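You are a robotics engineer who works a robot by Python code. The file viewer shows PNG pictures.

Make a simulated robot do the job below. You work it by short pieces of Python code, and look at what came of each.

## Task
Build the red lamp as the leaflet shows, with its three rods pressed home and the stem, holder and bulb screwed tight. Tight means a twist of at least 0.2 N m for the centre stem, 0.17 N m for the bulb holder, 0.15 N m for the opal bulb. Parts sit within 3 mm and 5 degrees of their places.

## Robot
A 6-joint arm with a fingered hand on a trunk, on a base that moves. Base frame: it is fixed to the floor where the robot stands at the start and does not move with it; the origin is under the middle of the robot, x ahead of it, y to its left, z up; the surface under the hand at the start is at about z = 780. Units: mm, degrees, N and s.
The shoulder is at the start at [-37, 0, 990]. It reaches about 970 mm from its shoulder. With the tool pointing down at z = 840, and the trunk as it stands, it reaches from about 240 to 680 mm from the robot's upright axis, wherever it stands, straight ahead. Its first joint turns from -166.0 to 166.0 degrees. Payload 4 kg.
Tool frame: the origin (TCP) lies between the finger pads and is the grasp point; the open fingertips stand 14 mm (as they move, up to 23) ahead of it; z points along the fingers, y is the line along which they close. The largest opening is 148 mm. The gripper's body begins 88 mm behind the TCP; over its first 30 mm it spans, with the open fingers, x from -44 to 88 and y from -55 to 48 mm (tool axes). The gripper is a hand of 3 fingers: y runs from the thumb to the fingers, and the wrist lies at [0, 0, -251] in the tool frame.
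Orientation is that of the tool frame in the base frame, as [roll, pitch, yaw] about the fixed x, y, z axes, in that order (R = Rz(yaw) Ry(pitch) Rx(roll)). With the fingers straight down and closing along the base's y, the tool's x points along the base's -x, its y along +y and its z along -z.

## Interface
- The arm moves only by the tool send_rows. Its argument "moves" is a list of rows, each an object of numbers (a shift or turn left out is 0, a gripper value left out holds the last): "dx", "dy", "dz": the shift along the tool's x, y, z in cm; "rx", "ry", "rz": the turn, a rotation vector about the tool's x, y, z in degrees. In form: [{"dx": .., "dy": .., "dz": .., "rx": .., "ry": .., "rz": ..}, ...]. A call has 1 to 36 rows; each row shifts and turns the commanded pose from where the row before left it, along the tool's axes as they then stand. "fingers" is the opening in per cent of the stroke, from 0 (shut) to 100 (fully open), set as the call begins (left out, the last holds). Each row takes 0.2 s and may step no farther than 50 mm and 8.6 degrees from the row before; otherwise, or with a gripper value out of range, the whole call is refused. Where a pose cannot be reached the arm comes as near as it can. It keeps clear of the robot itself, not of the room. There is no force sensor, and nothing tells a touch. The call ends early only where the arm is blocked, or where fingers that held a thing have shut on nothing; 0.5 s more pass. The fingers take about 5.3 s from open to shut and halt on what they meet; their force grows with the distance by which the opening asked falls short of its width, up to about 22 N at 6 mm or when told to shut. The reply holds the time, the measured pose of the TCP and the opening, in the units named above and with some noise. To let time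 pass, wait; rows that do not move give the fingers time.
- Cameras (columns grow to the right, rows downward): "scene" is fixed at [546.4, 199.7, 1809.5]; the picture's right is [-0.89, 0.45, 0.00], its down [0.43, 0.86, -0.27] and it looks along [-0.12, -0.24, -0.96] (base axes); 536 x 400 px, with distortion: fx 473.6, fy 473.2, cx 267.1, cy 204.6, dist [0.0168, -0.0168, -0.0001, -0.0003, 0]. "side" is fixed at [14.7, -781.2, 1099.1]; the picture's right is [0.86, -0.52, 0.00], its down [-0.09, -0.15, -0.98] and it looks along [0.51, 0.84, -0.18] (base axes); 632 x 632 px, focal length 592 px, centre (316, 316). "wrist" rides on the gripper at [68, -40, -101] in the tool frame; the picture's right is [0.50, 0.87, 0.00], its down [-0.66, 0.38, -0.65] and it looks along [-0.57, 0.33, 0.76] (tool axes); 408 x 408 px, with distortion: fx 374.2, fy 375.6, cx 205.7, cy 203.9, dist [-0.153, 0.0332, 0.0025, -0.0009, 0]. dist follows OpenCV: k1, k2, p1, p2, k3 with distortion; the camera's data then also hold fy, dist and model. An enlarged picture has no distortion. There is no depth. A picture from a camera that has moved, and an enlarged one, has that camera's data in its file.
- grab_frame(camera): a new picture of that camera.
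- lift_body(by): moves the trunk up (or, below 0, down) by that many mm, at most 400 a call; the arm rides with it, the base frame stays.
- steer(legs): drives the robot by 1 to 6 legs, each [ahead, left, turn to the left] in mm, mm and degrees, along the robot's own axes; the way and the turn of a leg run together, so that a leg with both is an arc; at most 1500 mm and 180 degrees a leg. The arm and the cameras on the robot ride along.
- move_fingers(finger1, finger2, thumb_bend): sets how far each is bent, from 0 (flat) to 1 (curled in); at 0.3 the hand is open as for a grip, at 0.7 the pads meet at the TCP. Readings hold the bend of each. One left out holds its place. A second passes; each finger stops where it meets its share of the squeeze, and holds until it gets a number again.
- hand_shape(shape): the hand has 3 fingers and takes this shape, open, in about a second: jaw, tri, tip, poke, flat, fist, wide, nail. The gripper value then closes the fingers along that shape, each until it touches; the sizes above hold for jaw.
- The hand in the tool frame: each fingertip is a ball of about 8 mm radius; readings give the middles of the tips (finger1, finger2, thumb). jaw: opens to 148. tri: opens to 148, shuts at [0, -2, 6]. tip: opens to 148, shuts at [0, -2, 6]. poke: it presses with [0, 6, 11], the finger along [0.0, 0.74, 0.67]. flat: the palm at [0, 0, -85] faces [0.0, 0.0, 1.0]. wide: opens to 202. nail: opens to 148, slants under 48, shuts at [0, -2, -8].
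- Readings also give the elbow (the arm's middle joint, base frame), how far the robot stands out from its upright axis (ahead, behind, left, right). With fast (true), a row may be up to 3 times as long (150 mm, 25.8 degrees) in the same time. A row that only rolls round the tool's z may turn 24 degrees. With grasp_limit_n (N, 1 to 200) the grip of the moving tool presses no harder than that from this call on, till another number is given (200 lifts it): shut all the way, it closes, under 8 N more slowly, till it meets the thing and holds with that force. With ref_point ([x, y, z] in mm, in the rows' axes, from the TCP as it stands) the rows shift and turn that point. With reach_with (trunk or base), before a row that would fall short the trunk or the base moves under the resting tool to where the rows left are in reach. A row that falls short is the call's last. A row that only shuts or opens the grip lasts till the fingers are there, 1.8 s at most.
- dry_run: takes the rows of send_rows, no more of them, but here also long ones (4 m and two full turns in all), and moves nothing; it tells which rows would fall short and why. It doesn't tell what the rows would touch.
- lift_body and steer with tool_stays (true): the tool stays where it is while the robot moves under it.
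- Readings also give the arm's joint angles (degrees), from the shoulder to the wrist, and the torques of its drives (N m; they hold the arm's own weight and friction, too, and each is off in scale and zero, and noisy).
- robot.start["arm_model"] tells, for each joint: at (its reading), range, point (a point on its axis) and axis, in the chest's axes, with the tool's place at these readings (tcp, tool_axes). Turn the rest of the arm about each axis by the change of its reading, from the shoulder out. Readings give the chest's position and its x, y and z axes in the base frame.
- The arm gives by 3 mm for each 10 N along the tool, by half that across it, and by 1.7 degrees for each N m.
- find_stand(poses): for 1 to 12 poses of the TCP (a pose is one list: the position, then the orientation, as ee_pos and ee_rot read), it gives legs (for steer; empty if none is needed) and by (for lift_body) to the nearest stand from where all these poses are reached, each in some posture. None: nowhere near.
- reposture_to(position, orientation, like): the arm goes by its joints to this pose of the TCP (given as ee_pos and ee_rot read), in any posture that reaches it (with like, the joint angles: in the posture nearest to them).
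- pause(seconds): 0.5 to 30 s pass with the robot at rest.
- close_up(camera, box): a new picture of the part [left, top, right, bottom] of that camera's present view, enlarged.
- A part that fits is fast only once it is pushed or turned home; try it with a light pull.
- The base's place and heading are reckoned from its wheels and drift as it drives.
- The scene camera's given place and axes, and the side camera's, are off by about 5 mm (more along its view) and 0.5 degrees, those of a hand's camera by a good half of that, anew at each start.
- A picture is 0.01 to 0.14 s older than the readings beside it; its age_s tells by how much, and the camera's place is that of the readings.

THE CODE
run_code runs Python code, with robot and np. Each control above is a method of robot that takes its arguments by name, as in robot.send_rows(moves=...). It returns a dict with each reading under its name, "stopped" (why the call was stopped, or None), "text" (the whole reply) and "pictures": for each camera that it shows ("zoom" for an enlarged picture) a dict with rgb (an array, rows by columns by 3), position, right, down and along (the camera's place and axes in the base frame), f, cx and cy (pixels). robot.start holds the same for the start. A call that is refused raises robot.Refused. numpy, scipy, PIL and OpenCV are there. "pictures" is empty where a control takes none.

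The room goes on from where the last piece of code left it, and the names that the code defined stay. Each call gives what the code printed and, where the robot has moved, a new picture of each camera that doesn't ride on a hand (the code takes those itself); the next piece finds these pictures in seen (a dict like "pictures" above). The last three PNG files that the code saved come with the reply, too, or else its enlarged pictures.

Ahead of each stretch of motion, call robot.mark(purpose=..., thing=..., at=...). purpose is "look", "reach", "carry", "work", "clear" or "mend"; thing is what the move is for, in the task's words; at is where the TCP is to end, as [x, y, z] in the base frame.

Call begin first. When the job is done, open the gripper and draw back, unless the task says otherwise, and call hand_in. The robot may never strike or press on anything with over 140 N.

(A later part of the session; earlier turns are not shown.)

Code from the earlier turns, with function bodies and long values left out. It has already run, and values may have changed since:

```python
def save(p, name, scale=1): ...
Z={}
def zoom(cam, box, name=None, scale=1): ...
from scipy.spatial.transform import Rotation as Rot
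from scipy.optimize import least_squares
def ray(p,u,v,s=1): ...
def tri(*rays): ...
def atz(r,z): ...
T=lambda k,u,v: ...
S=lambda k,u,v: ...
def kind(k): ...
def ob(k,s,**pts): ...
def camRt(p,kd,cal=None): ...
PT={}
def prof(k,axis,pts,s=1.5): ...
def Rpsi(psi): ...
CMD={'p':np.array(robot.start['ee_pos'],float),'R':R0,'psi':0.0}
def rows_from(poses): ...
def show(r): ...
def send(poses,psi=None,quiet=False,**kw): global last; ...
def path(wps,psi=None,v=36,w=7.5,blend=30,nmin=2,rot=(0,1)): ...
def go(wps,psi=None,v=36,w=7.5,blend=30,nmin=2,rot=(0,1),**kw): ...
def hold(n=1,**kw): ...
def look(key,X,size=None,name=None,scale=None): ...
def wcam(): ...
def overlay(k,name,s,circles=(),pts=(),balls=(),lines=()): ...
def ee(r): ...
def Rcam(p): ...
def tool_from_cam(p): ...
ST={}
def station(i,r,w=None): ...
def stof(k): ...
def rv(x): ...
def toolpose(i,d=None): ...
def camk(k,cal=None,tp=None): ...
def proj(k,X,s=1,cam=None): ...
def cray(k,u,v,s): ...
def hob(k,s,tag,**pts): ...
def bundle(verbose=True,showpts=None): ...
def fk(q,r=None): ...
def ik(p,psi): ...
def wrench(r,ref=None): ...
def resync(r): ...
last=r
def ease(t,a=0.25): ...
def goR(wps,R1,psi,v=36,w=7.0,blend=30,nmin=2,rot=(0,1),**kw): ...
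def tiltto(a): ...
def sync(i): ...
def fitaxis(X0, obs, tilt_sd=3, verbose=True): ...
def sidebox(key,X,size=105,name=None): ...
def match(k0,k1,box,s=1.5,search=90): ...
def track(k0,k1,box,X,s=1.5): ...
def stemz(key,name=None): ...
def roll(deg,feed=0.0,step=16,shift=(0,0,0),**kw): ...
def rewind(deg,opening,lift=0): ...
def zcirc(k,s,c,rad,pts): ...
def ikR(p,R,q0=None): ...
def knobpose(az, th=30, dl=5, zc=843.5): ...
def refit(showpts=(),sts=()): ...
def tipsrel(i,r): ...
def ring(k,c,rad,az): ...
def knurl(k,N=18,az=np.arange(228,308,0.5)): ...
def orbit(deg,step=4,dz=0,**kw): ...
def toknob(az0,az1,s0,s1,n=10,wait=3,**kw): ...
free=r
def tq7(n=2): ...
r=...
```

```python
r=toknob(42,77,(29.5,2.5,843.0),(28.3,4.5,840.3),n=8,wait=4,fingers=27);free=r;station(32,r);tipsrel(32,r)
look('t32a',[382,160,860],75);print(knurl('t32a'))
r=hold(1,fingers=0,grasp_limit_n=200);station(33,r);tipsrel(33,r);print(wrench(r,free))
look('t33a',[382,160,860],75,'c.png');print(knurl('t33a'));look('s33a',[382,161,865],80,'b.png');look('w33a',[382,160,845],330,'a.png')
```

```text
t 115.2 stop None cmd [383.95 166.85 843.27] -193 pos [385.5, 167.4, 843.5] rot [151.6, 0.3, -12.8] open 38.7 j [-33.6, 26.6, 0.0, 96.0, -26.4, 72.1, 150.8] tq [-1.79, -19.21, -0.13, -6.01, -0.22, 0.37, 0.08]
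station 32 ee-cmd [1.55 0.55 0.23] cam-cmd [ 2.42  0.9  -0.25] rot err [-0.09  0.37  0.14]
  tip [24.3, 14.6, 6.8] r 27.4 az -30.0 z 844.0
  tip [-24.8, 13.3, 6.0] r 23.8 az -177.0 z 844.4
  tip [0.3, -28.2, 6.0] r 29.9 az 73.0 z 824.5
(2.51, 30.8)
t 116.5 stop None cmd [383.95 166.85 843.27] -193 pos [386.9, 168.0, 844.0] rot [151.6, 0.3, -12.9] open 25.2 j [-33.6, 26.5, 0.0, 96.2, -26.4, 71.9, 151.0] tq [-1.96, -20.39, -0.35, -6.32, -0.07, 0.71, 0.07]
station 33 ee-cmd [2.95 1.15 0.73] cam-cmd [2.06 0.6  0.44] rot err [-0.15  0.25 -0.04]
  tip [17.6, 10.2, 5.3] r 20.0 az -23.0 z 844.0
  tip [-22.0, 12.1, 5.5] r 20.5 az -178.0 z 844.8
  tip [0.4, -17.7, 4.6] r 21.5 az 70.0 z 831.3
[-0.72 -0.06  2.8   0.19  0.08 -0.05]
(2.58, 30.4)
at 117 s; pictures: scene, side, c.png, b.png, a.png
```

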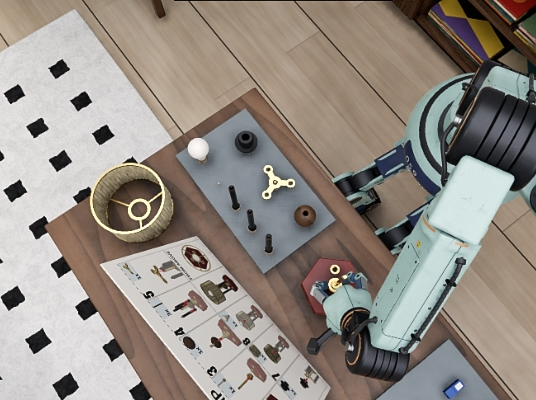

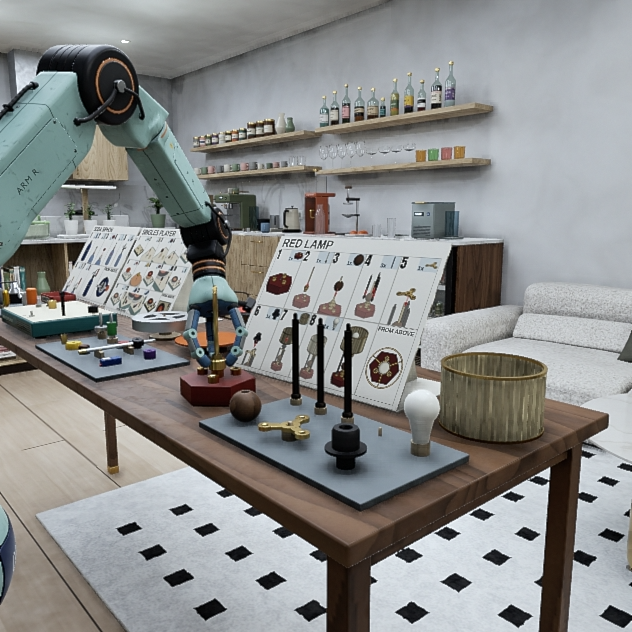

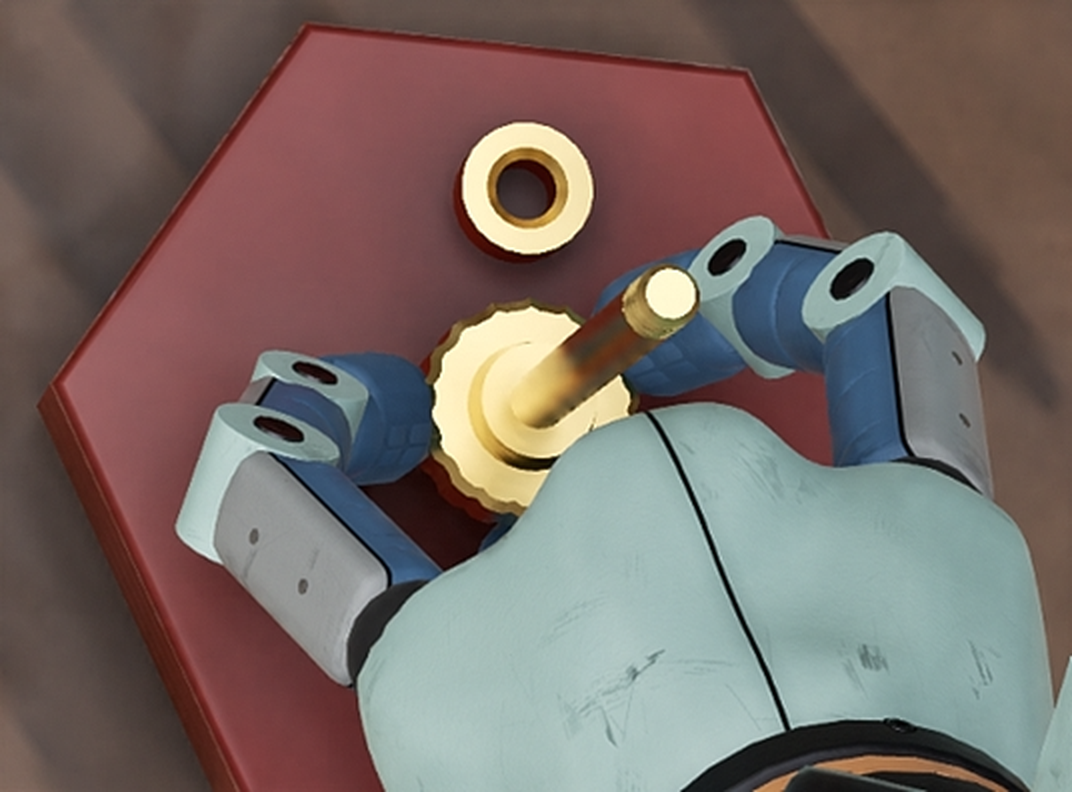

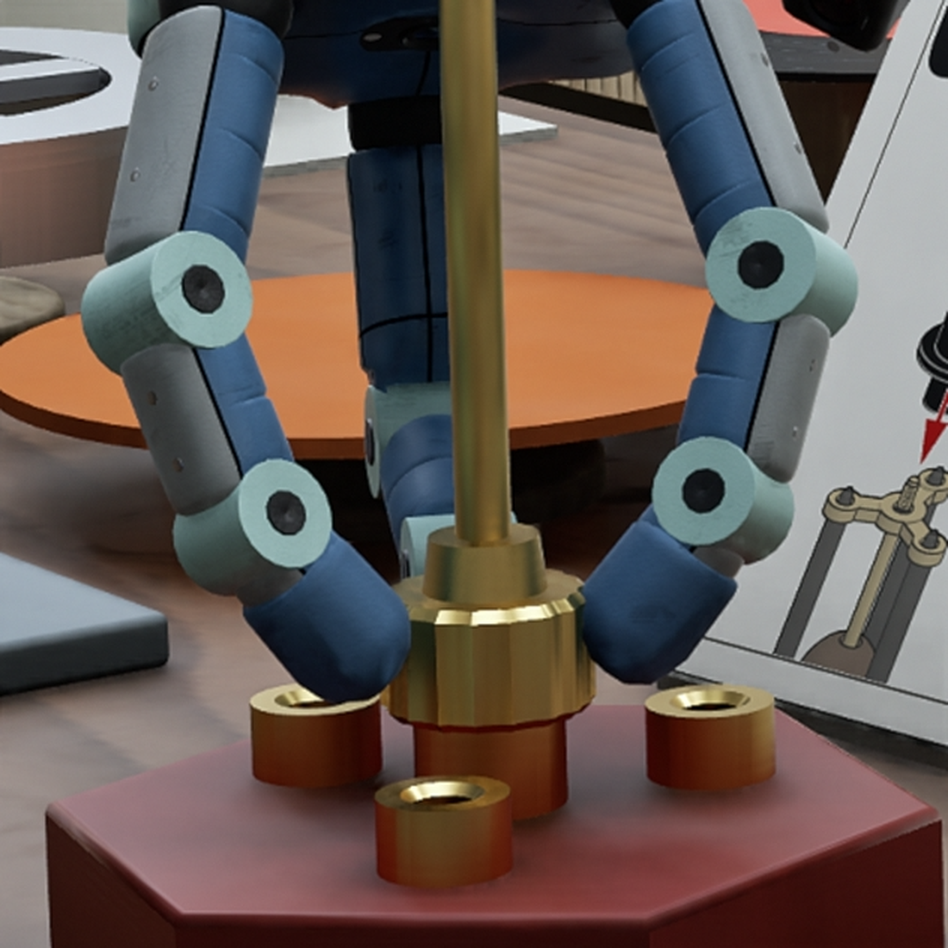

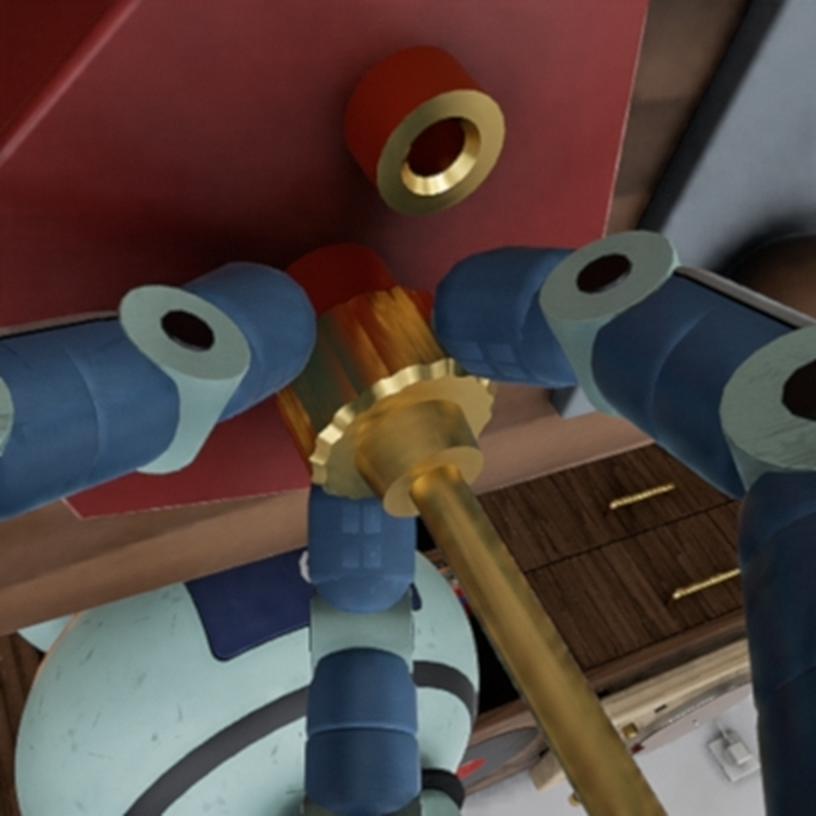

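```python
for i in (34,35):
    r=orbit(16,step=5.5,quiet=True);station(i,r);tipsrel(i,r);print(r['joint torques'],wrench(r,free))
    look(f't{i}a',[382,160,860],75,'c.png');print(knurl(f't{i}a'))
    tp=np.array(r['fingertips']);
    if np.hypot(tp[:,0],tp[:,1]).min()<13.5: break
tq7(2)
look(f's{i}a',[382,161,865],80,'b.png')
```

```text
station 34 ee-cmd [1.41 1.32 1.03] cam-cmd [ 2.66  0.99 -0.43] rot err [ 0.29 -0.18  0.59]
  tip [19.3, 6.3, 4.7] r 20.8 az -26.0 z 842.2
  tip [-19.9, 14.5, 5.8] r 19.6 az 172.0 z 845.0
  tip [-0.8, -15.3, 3.6] r 20.6 az 60.0 z 833.0
[-1.64, -22.91, -0.48, -7.55, -0.34, 1.46, 0.3] [ 0.3  -0.12  8.45 -0.01  0.19 -0.33]
(1.55, 27.6)
station 35 ee-cmd [3.31 0.65 0.83] cam-cmd [ 2.51 -0.81  0.24] rot err [ 0.37 -0.31  0.85]
  tip [18.0, 6.7, 6.0] r 20.3 az -45.0 z 841.5
  tip [-21.6, 13.9, 6.6] r 20.5 az 156.0 z 844.4
  tip [-0.8, -15.3, 3.6] r 20.3 az 42.0 z 833.4
[-1.76, -21.91, -0.79, -5.63, 0.53, 1.75, 0.39] [-4.99 -1.63  6.47  0.54 -0.28 -0.44]
(-8.1, 21.8)
  tq mean [ -2.12 -21.9   -0.64  -5.72   0.71   1.82   0.42] j7 [0.39 0.43 0.45]
at 120 s; pictures: scene, side, c.png, b.png
```

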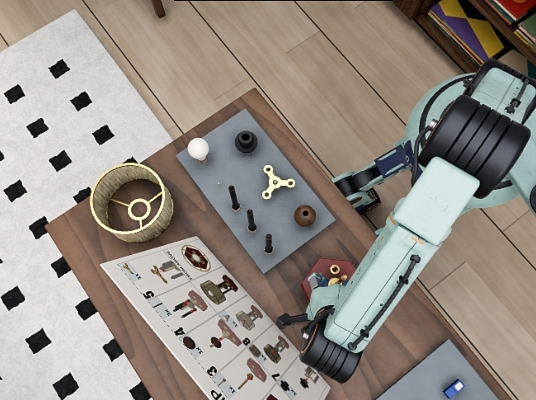

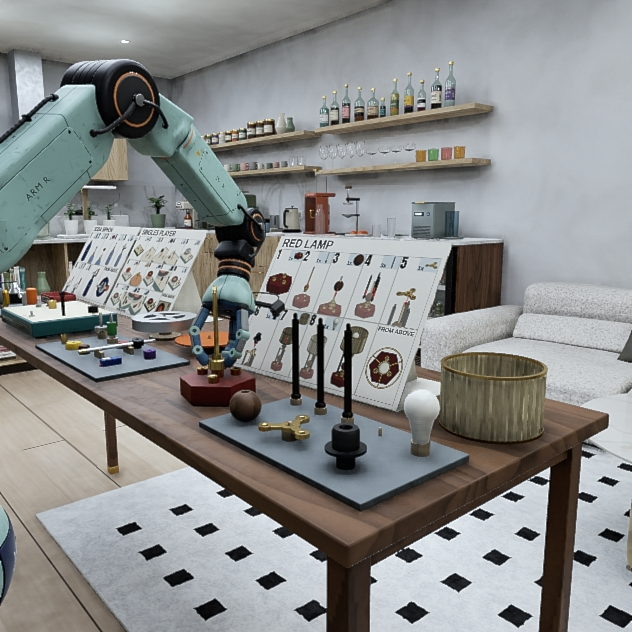

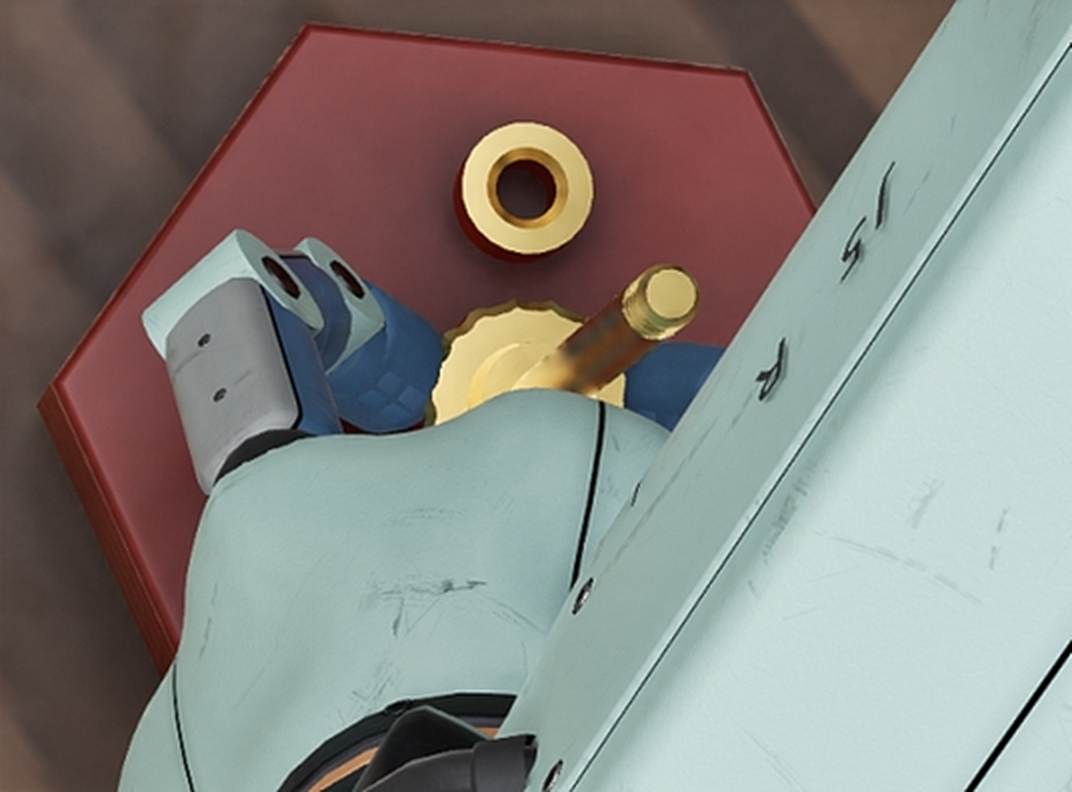

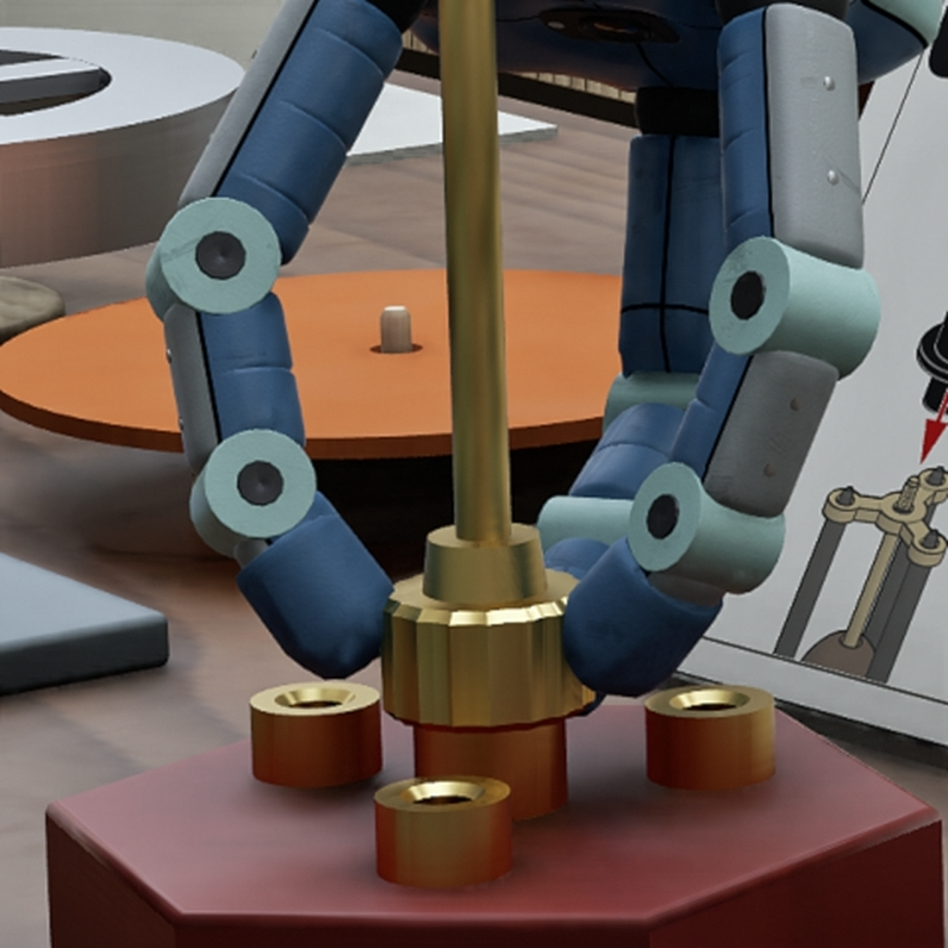

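```python
print(PT['ball'],PT['rod1'],PT['rod2'],PT['rod3'],PT['mat1'])
robot.mark(purpose='clear',thing='centre stem',at=[386,165,1010])
c=np.array([*PT['stud'][:2],0]);poses=[]
for i in range(1,5):
    Q=Rot.from_euler('z',1.5*i,degrees=True);poses.append((c+Q.apply(CMD['p']-c),Q*CMD['R']))
p1,R1=poses[-1]
for dz in (4,14,32,58,90,122,150): poses.append((p1+[0,0,dz],R1))
r=send(poses,CMD['psi']+6,fingers=44)
BC=PT['ball']-[0,0,23.1]
robot.mark(purpose='reach',thing='wooden ball',at=list(np.round(BC+[0,0,12.3])))
r=goR([CMD['p']+[0,0,28],[368,40,1015],[BC[0],BC[1],940],[BC[0],BC[1],868]],Rpsi(-81),-81,w=8,blend=40,rot=(0,0.92))
station(36,r)
look('w36a',BC,260,'a.png');look('s36a',BC+[0,0,35],105,'b.png');look('t36a',[382,160,860],75);print(knurl('t36a'))
```

```text
[363.32   0.86 835.11] [464.81  29.08 940.71] [475.28 -30.01 940.73] [485.73 -89.1  940.83] [302.36  35.22 789.51]
t 123.8 stop None cmd [386.66 165.52 993.27] -219 pos [388.0, 166.0, 994.0] rot [151.8, 0.1, -39.1] open 65.9 j [-30.1, 20.6, 0.0, 78.4, -15.0, 97.8, 161.5] tq [-0.71, -19.5, -0.3, -7.1, -0.16, 0.39, -0.04]
t 128.7 stop None cmd [363.32   0.86 868.  ] -81 pos [366.3, 1.7, 869.4] rot [-180.0, 0.1, 99.2] open 65.9 j [-0.3, 3.7, 0.0, 120.7, -0.2, 44.1, -8.8] tq [-0.24, -13.83, -0.65, -6.12, -0.01, -0.06, 0.08]
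station 36 ee-cmd [2.98 0.84 1.4 ] cam-cmd [ 3.95  0.22 -0.21] rot err [-0.13 -0.06  0.29]
(-8.29, 32.0)
at 129 s; pictures: scene, side, a.png, b.png
```

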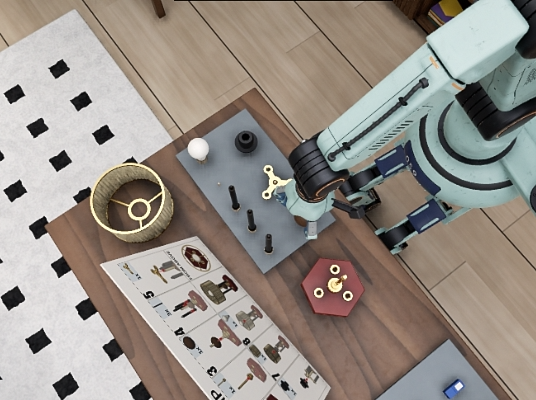

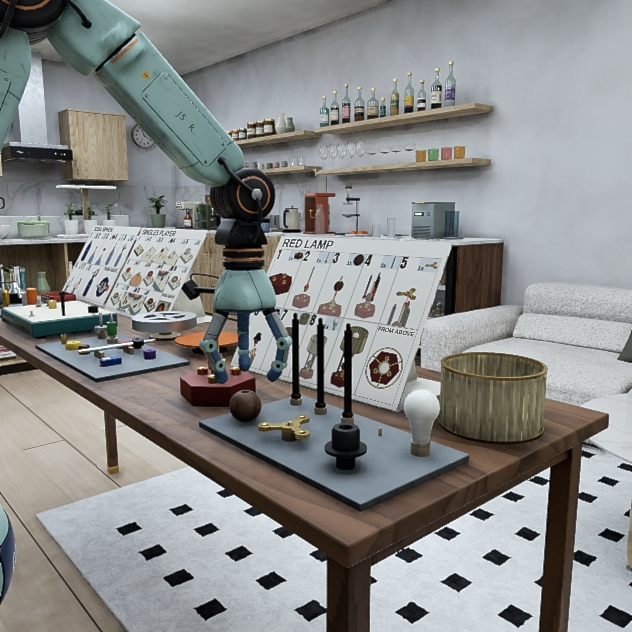

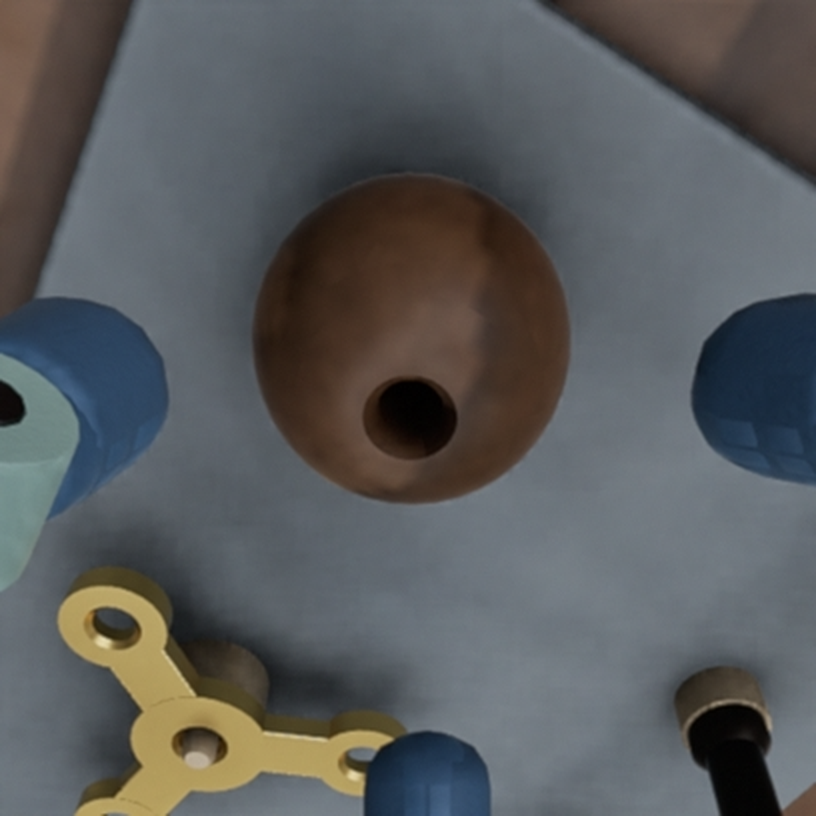

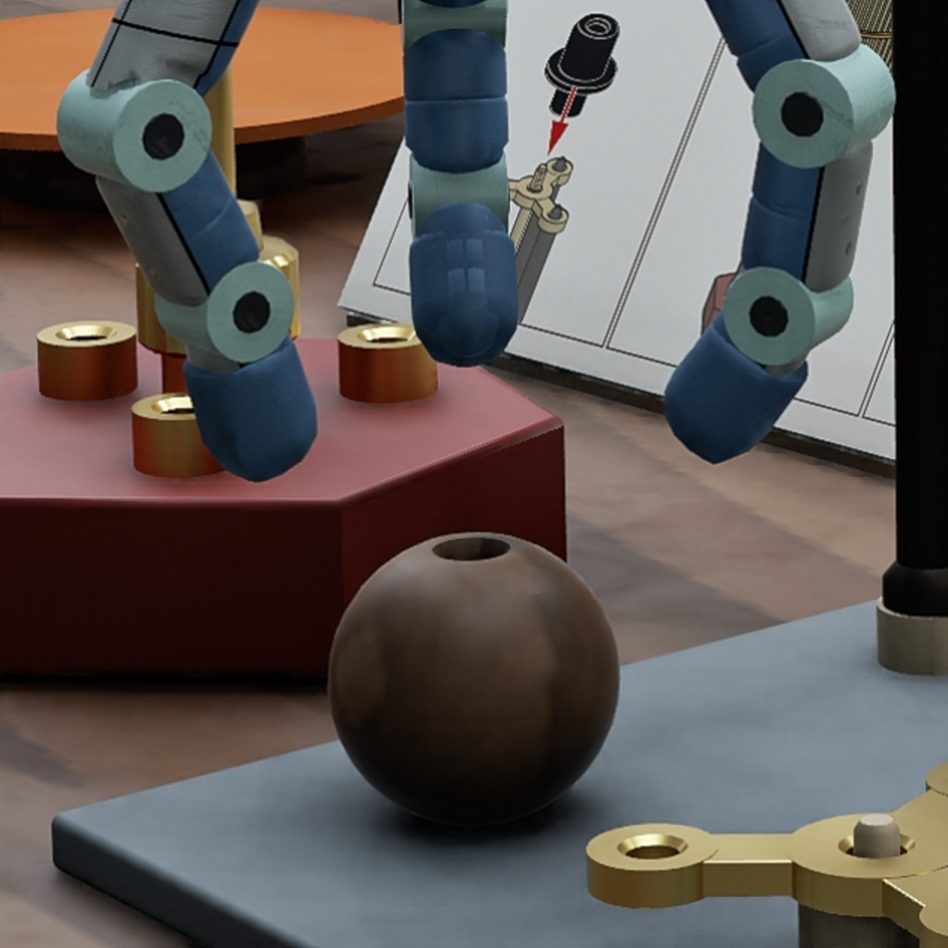

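```python
GONE={'stem','ltop','lneck'}
def locate(i,k,pts,s=2):
    names=[n for n in PT if n not in GONE];P=proj(k,np.array([PT[n] for n in names]),s);use=[]
    for uv in pts:
        d=np.linalg.norm(P-uv,axis=1);j=d.argmin();use.append((names[j],uv));assert d[j]<45,(uv,names[j],d[j])
    def res(x):
        cam=camk(k,None,{i:toolpose(i,x)});out=[]
        for n,uv in use: out+=list((proj(k,PT[n],s,cam)-uv)/s/Z[k]['f']*np.linalg.norm(PT[n]-cam[1])/0.15)
        return np.r_[out,x/[.6,.6,.6,.1,.1,.1]]
    sol=least_squares(res,np.zeros(6));ST[i]['d']=sol.x
    print('locate',[n for n,_ in use],'d',sol.x,'res',sol.fun[:-6]*0.15,'true-cmd',toolpose(i)[0]-CMD['p'])
    assert np.abs(sol.x[:3]).max()<2.5 and np.abs(sol.fun[:-6]).max()*0.15<0.8
locate(36,'w36a',[(410,418),(112,622),(199,755)])
sync(36)
r=goR([[BC[0],BC[1],850],BC+[0,0,12.3]],Rpsi(-81),-81,v=14,fingers=40)
station(37,r)
r=hold(1,fingers=0,grasp_limit_n=8);station(38,r);print(r['fingertips'])
look('w38a',BC,260,'a.png');look('s38a',BC+[0,0,25],105,'b.png')
```

```text
locate ['ball', 'sp1', 'peg'] d [-0.7   0.33  0.65 -0.17 -0.03  0.05] res [-0.01 -0.34  0.21  0.24 -0.23  0.08] true-cmd [2.91 0.77 1.  ]
t 130.1 stop None cmd [363.32   0.86 824.31] -81 pos [361.8, 2.2, 823.8] rot [-179.9, -0.4, 99.0] open 59.1 j [0.0, 8.4, 0.0, 123.4, 0.6, 36.9, -9.4] tq [-0.63, -14.34, -0.43, -5.54, -0.01, -0.08, 0.05]
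station 37 ee-cmd [-1.52  1.34 -0.51] cam-cmd [-2.14  1.49 -1.29] rot err [ 0.38  0.2  -0.1 ]
t 131.3 stop None cmd [363.32   0.86 824.31] -81 pos [362.0, 2.2, 823.9] rot [-179.9, -0.4, 99.0] open 41.1 j [0.0, 8.4, 0.0, 123.4, 0.6, 36.9, -9.4] tq [-0.01, -14.01, -0.28, -5.53, 0.03, -0.08, 0.01]
station 38 ee-cmd [-1.32  1.34 -0.41] cam-cmd [-1.95  1.49 -1.15] rot err [ 0.38  0.16 -0.09]
[[24.2, 13.7, 6.0], [-25.8, 14.0, 6.5], [0.0, -27.5, 5.9]]
at 131 s; pictures: scene, side, a.png, b.png
```

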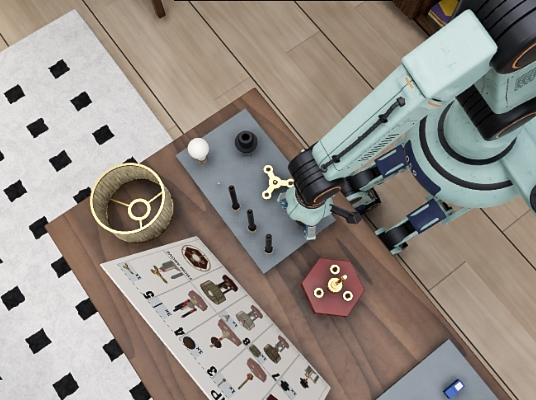

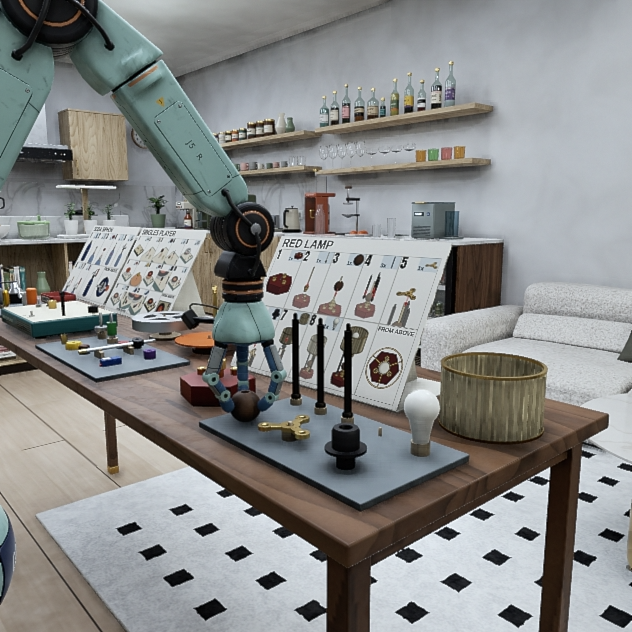

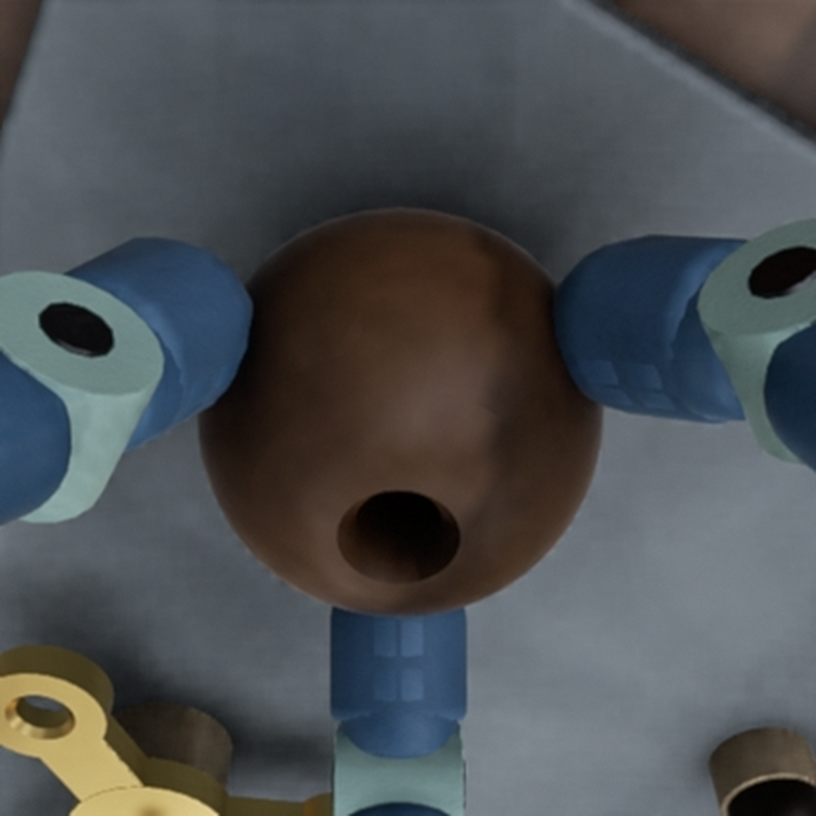

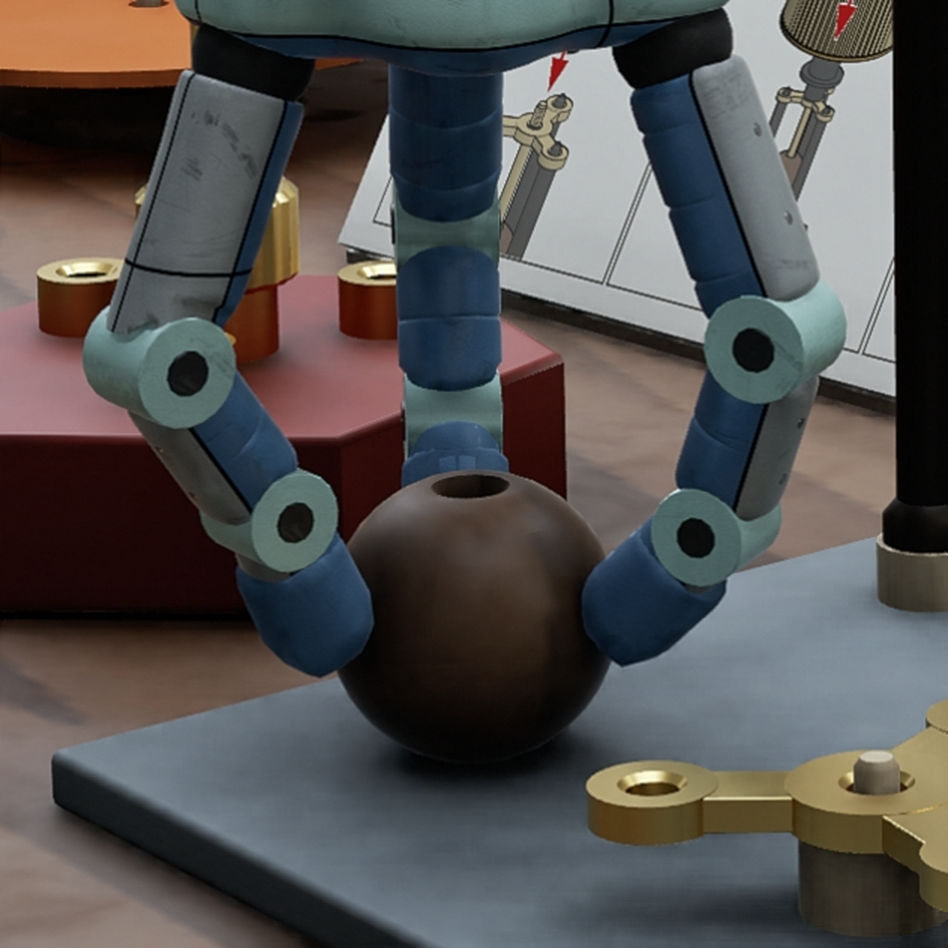

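```python
GONE.add('ball')
robot.mark(purpose='carry',thing='wooden ball',at=[382,160,895])
def liftgo(h,wps,psi,v=30,w=7.5,blend=35,rot=(0,1),**kw):
    p0=CMD['p'].copy();R=CMD['R'];pre=[(p0+[0,0,z],R) for z in h];save_=dict(CMD);CMD['p']=pre[-1][0]
    poses,psi=path(wps,psi,v,w,blend,2,rot);CMD.update(save_)
    E=R*Rpsi(CMD['psi']).inv();n=len(poses)
    poses=[(q,Rot.from_rotvec(E.as_rotvec()*(1-(i+1)/n))*Q) for i,(q,Q) in enumerate(poses)]
    while np.linalg.norm(poses[0][0]-pre[-1][0])<6 and (poses[1][1]*R.inv()).magnitude()<np.radians(8): poses=poses[1:]
    return send(pre+poses,psi,**kw)
TS=PT['topS']
r=liftgo([2,6,12,20],[CMD['p']+[0,0,150],[378,110,1045],[TS[0]+1,TS[1]-0.7,1045],[TS[0]+1,TS[1]-0.7,1019]],-81)
assert not r['stopped']
station(39,r)
look('w39a',TS+[0,0,10],300,'a.png');look('s39a',TS+[0,0,25],80,'b.png');look('w39b',PT['stud'],200,'c.png')
```

```text
t 135.2 stop None cmd [ 383.28  159.6  1019.  ] -81 pos [383.4, 160.2, 1019.1] rot [-179.8, -0.3, 98.9] open 40.7 j [-23.9, 0.7, 0.0, 98.0, -4.5, 70.9, 16.1] tq [-0.51, -14.37, -0.22, -7.9, 0.18, -0.05, -0.06]
station 39 ee-cmd [0.12 0.6  0.1 ] cam-cmd [ 0.45 -1.65  0.59] rot err [ 0.16  0.16 -0.11]
at 135 s; pictures: scene, side, a.png, b.png, c.png
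```

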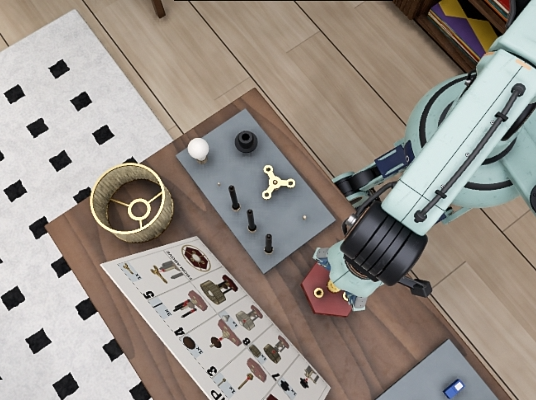

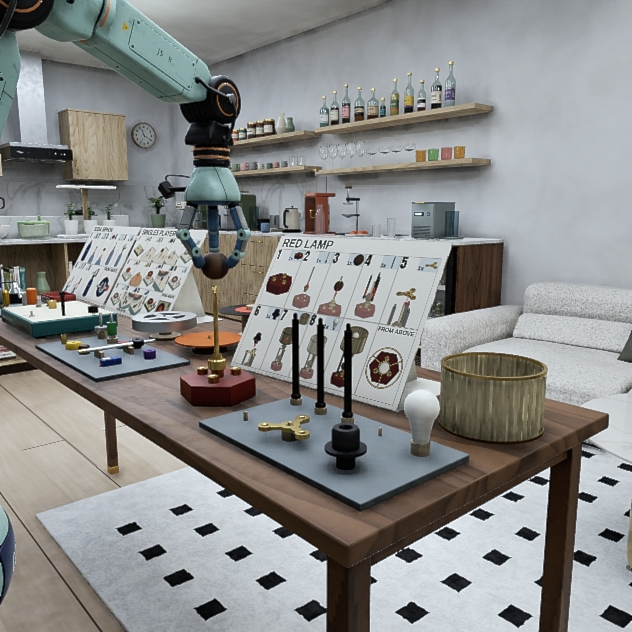

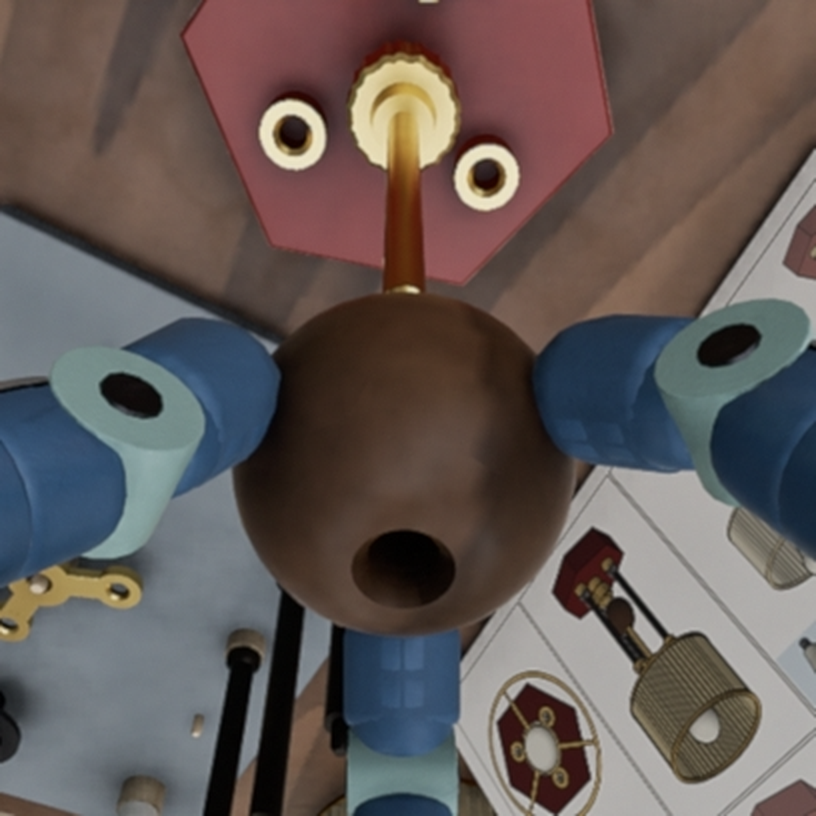

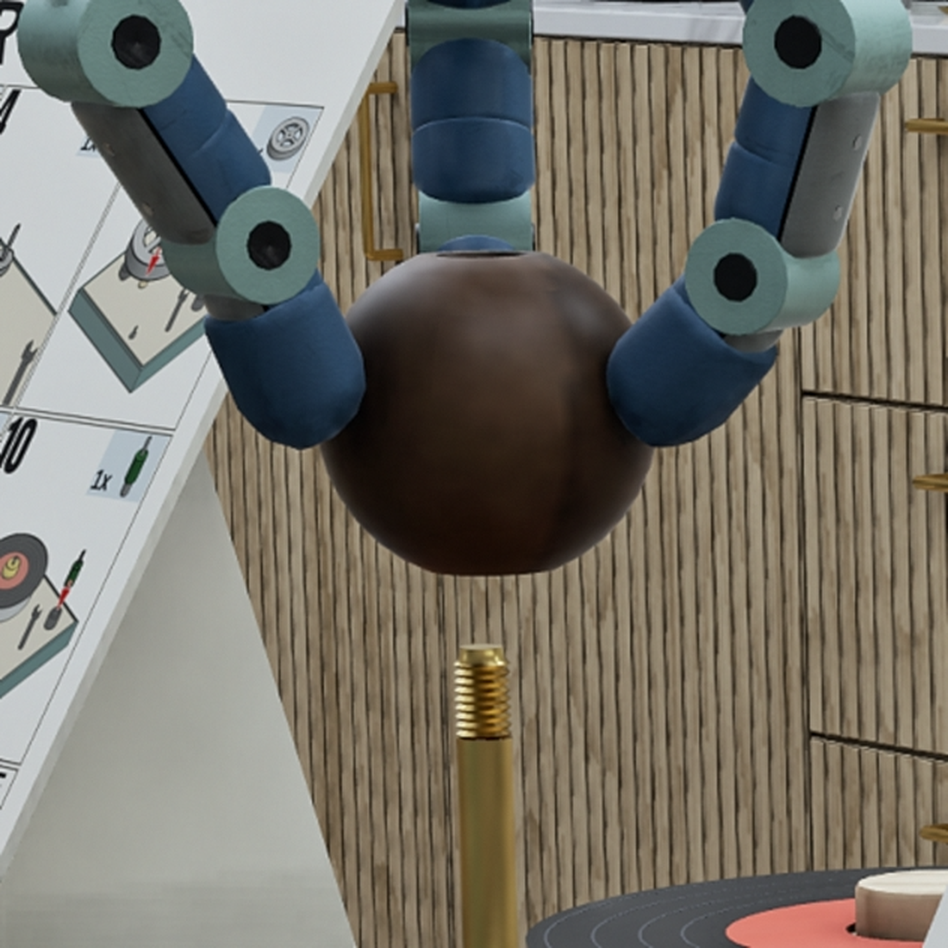

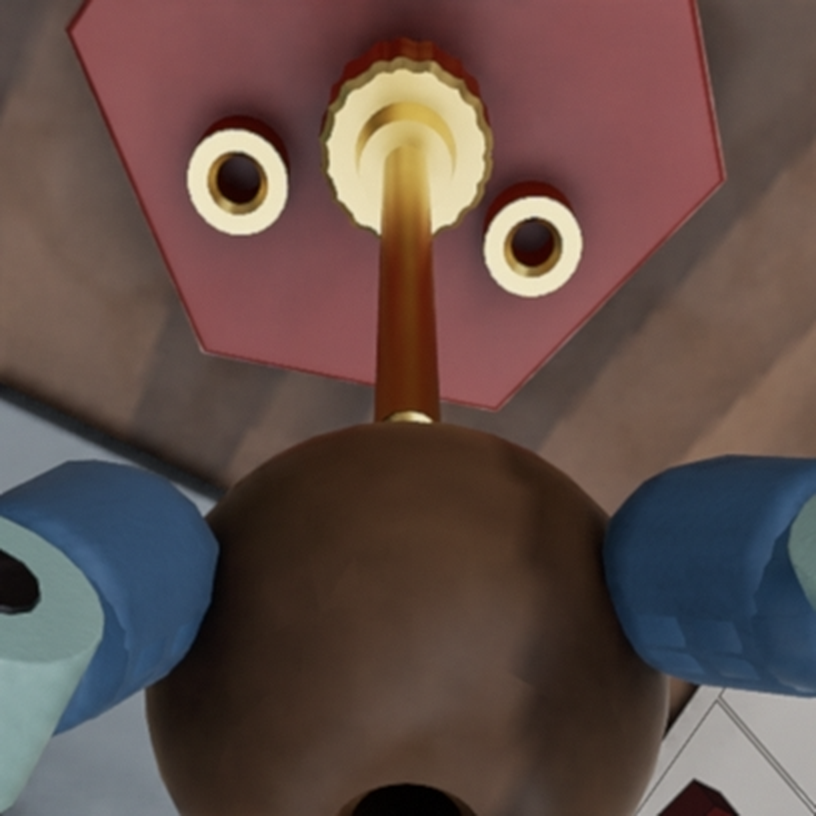

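```python
locate(39,'w39b',[(238,182),(533,246)])
bc,e=tri(cray('w39a',405,464,2),cray('s39a',486,413,1.5));bt,e2=tri(cray('w39a',404,568,2),cray('s39a',481,254,1.5));print(bc-TS,e,bt-TS,e2,toolpose(39)[0]-bc)
err=(bc-TS)*[1,1,0];assert np.linalg.norm(err)<2
free=last
r=goR([CMD['p']-err+[0,0,-5],CMD['p']-err+[0,0,-34]],CMD['R'],-81,v=6,blend=2);station(40,r);print(wrench(r,free),r['fingertips'])
look('w40a',TS+[0,0,-20],300,'a.png');look('s40a',TS+[0,0,0],80,'b.png')
```

```text
locate ['sockA', 'sockB'] d [-0.64  1.08 -0.21  0.1   0.06 -0.  ] res [-0.04 -0.05  0.05 -0.01] true-cmd [-0.3   0.22  0.2 ]
[ 1.45 -1.28 33.82] [np.float64(0.12323930117706645), np.float64(0.12323930117698159)] [ 1.34 -1.4  56.24] [np.float64(0.08806856974546559), np.float64(0.08806856974534777)] [-0.75  0.8  10.32]
t 137.0 stop None cmd [381.84 160.89 985.  ] -81 pos [382.0, 160.4, 986.4] rot [-179.9, -0.4, 98.9] open 40.7 j [-23.7, 2.0, 0.0, 102.0, -4.6, 65.6, 16.3] tq [-0.51, -13.65, -0.09, -7.66, -0.14, -0.19, 0.06]
station 40 ee-cmd [ 0.16 -0.49  1.4 ] cam-cmd [ 0.16 -0.38 -0.1 ] rot err [ 0.39  0.32 -0.06]
[ 0.55  0.86 -1.46 -0.52 -0.16 -0.12] [[24.2, 13.7, 6.0], [-25.9, 14.9, 5.6], [0.1, -27.1, 4.7]]
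at 137 s; pictures: scene, side, a.png, b.png
```

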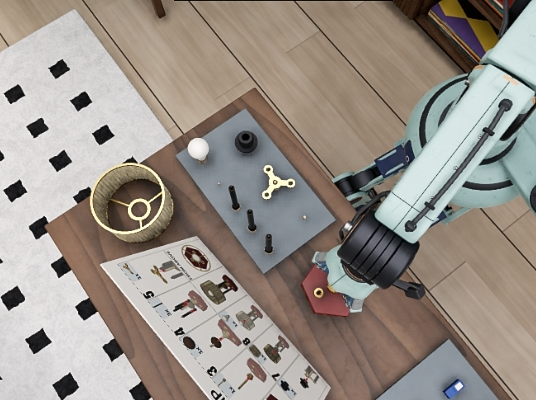

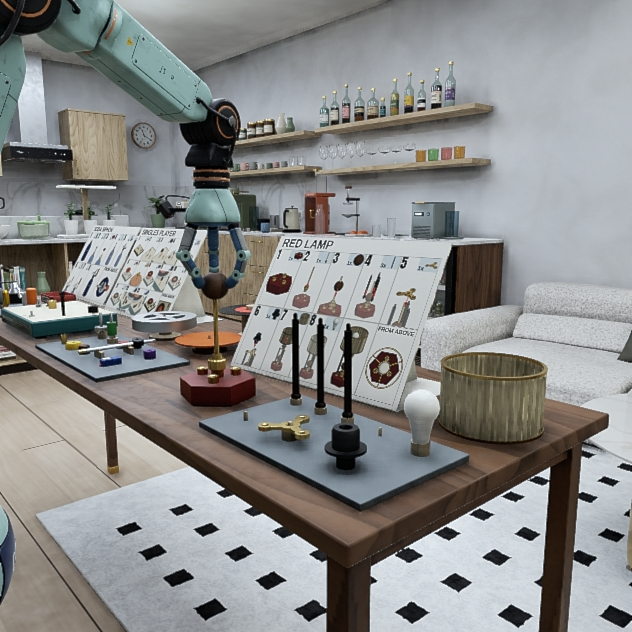

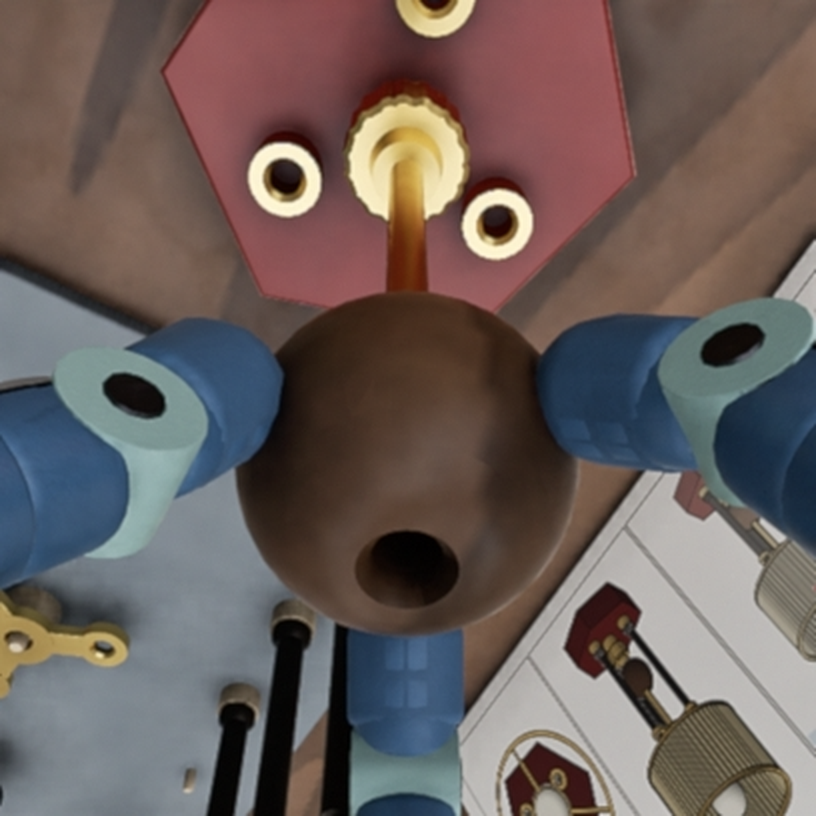

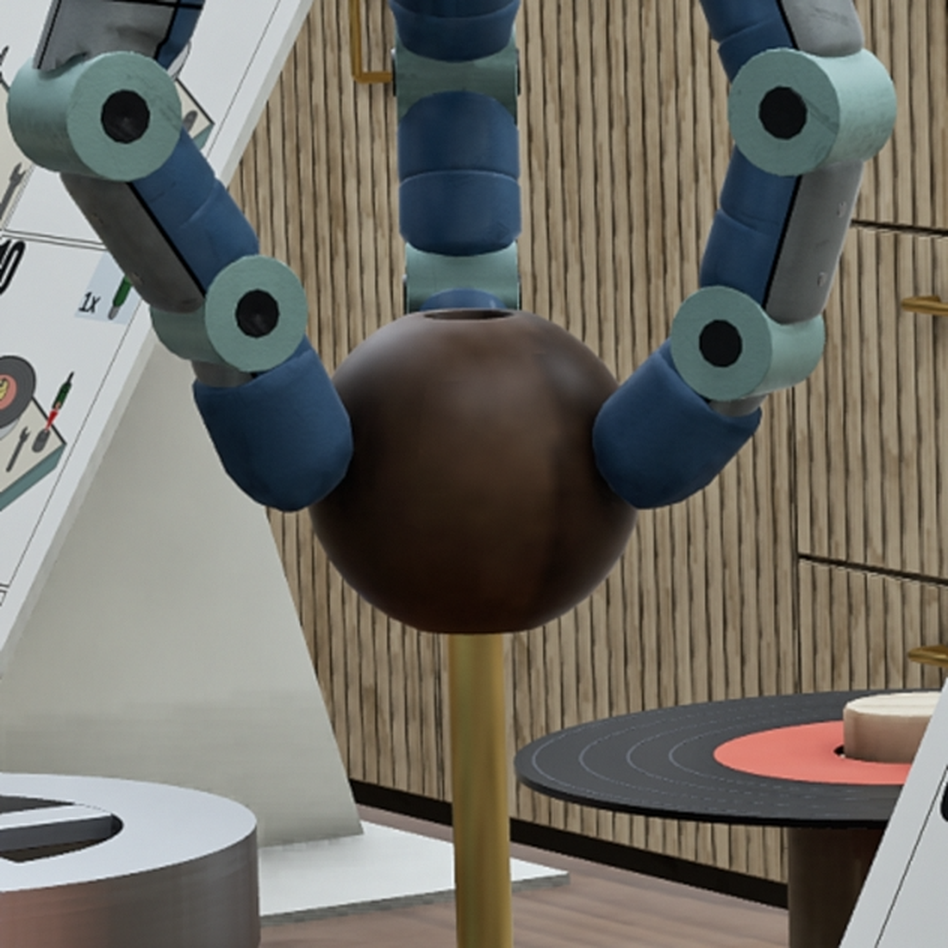

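```python
r=goR([CMD['p']*[1,1,0]+[0.8,-0.5,892.5]],CMD['R'],-81,v=16);station(41,r);print(wrench(r,free))
look('s41a',[382,160,915],125,'c.png')
assert not r['stopped']
robot.mark(purpose='clear',thing='wooden ball',at=[382,160,1010])
r=hold(1,fingers=39)
r=go([CMD['p']+[0,0,45]],v=25,quiet=True)
robot.mark(purpose='reach',thing='rod',at=[465,29,900])
R1=PT['rod1']
r=go([[382.5,160,1030],[R1[0],R1[1],1020],[R1[0],R1[1],972]],psi=-33,fingers=22,blend=28,rot=(0.15,1));station(42,r)
look('w42a',R1-[0,0,30],260,'a.png');look('s42a',[382,160,880],105,'b.png')
```

```text
t 138.8 stop None cmd [382.64 160.39 892.5 ] -81 pos [382.1, 161.8, 895.8] rot [-179.9, -0.4, 98.9] open 40.9 j [-22.7, 8.0, 0.0, 110.1, -5.1, 51.4, 16.6] tq [-0.65, -16.29, -0.61, -6.53, -0.03, -0.16, 0.04]
station 41 ee-cmd [-0.54  1.41  3.3 ] cam-cmd [0.04 1.57 0.64] rot err [ 0.32  0.25 -0.2 ]
[-8.81 -2.91  0.82  0.46 -2.46 -0.12]
t 139.8 stop None cmd [382.64 160.39 892.5 ] -81 pos [382.0, 161.8, 896.2] rot [-180.0, -0.4, 98.9] open 57.9 j [-22.7, 7.9, 0.0, 110.1, -5.1, 51.4, 16.6] tq [-0.69, -14.9, -0.38, -6.7, 0.13, 0.01, 0.02]
t 143.3 stop None cmd [464.81  29.08 972.  ] -33 pos [465.0, 28.0, 972.5] rot [179.8, -0.3, 146.9] open 32.1 j [-3.3, 9.7, 0.0, 92.0, -0.3, 66.9, -53.6] tq [-0.08, -16.94, -0.08, -7.65, -0.01, -0.01, 0.05]
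station 42 ee-cmd [ 0.19 -1.08  0.5 ] cam-cmd [ 0.52 -2.28 -0.16] rot err [ 0.36  0.17 -0.21]
at 143 s; pictures: scene, side, c.png, a.png, b.png
```

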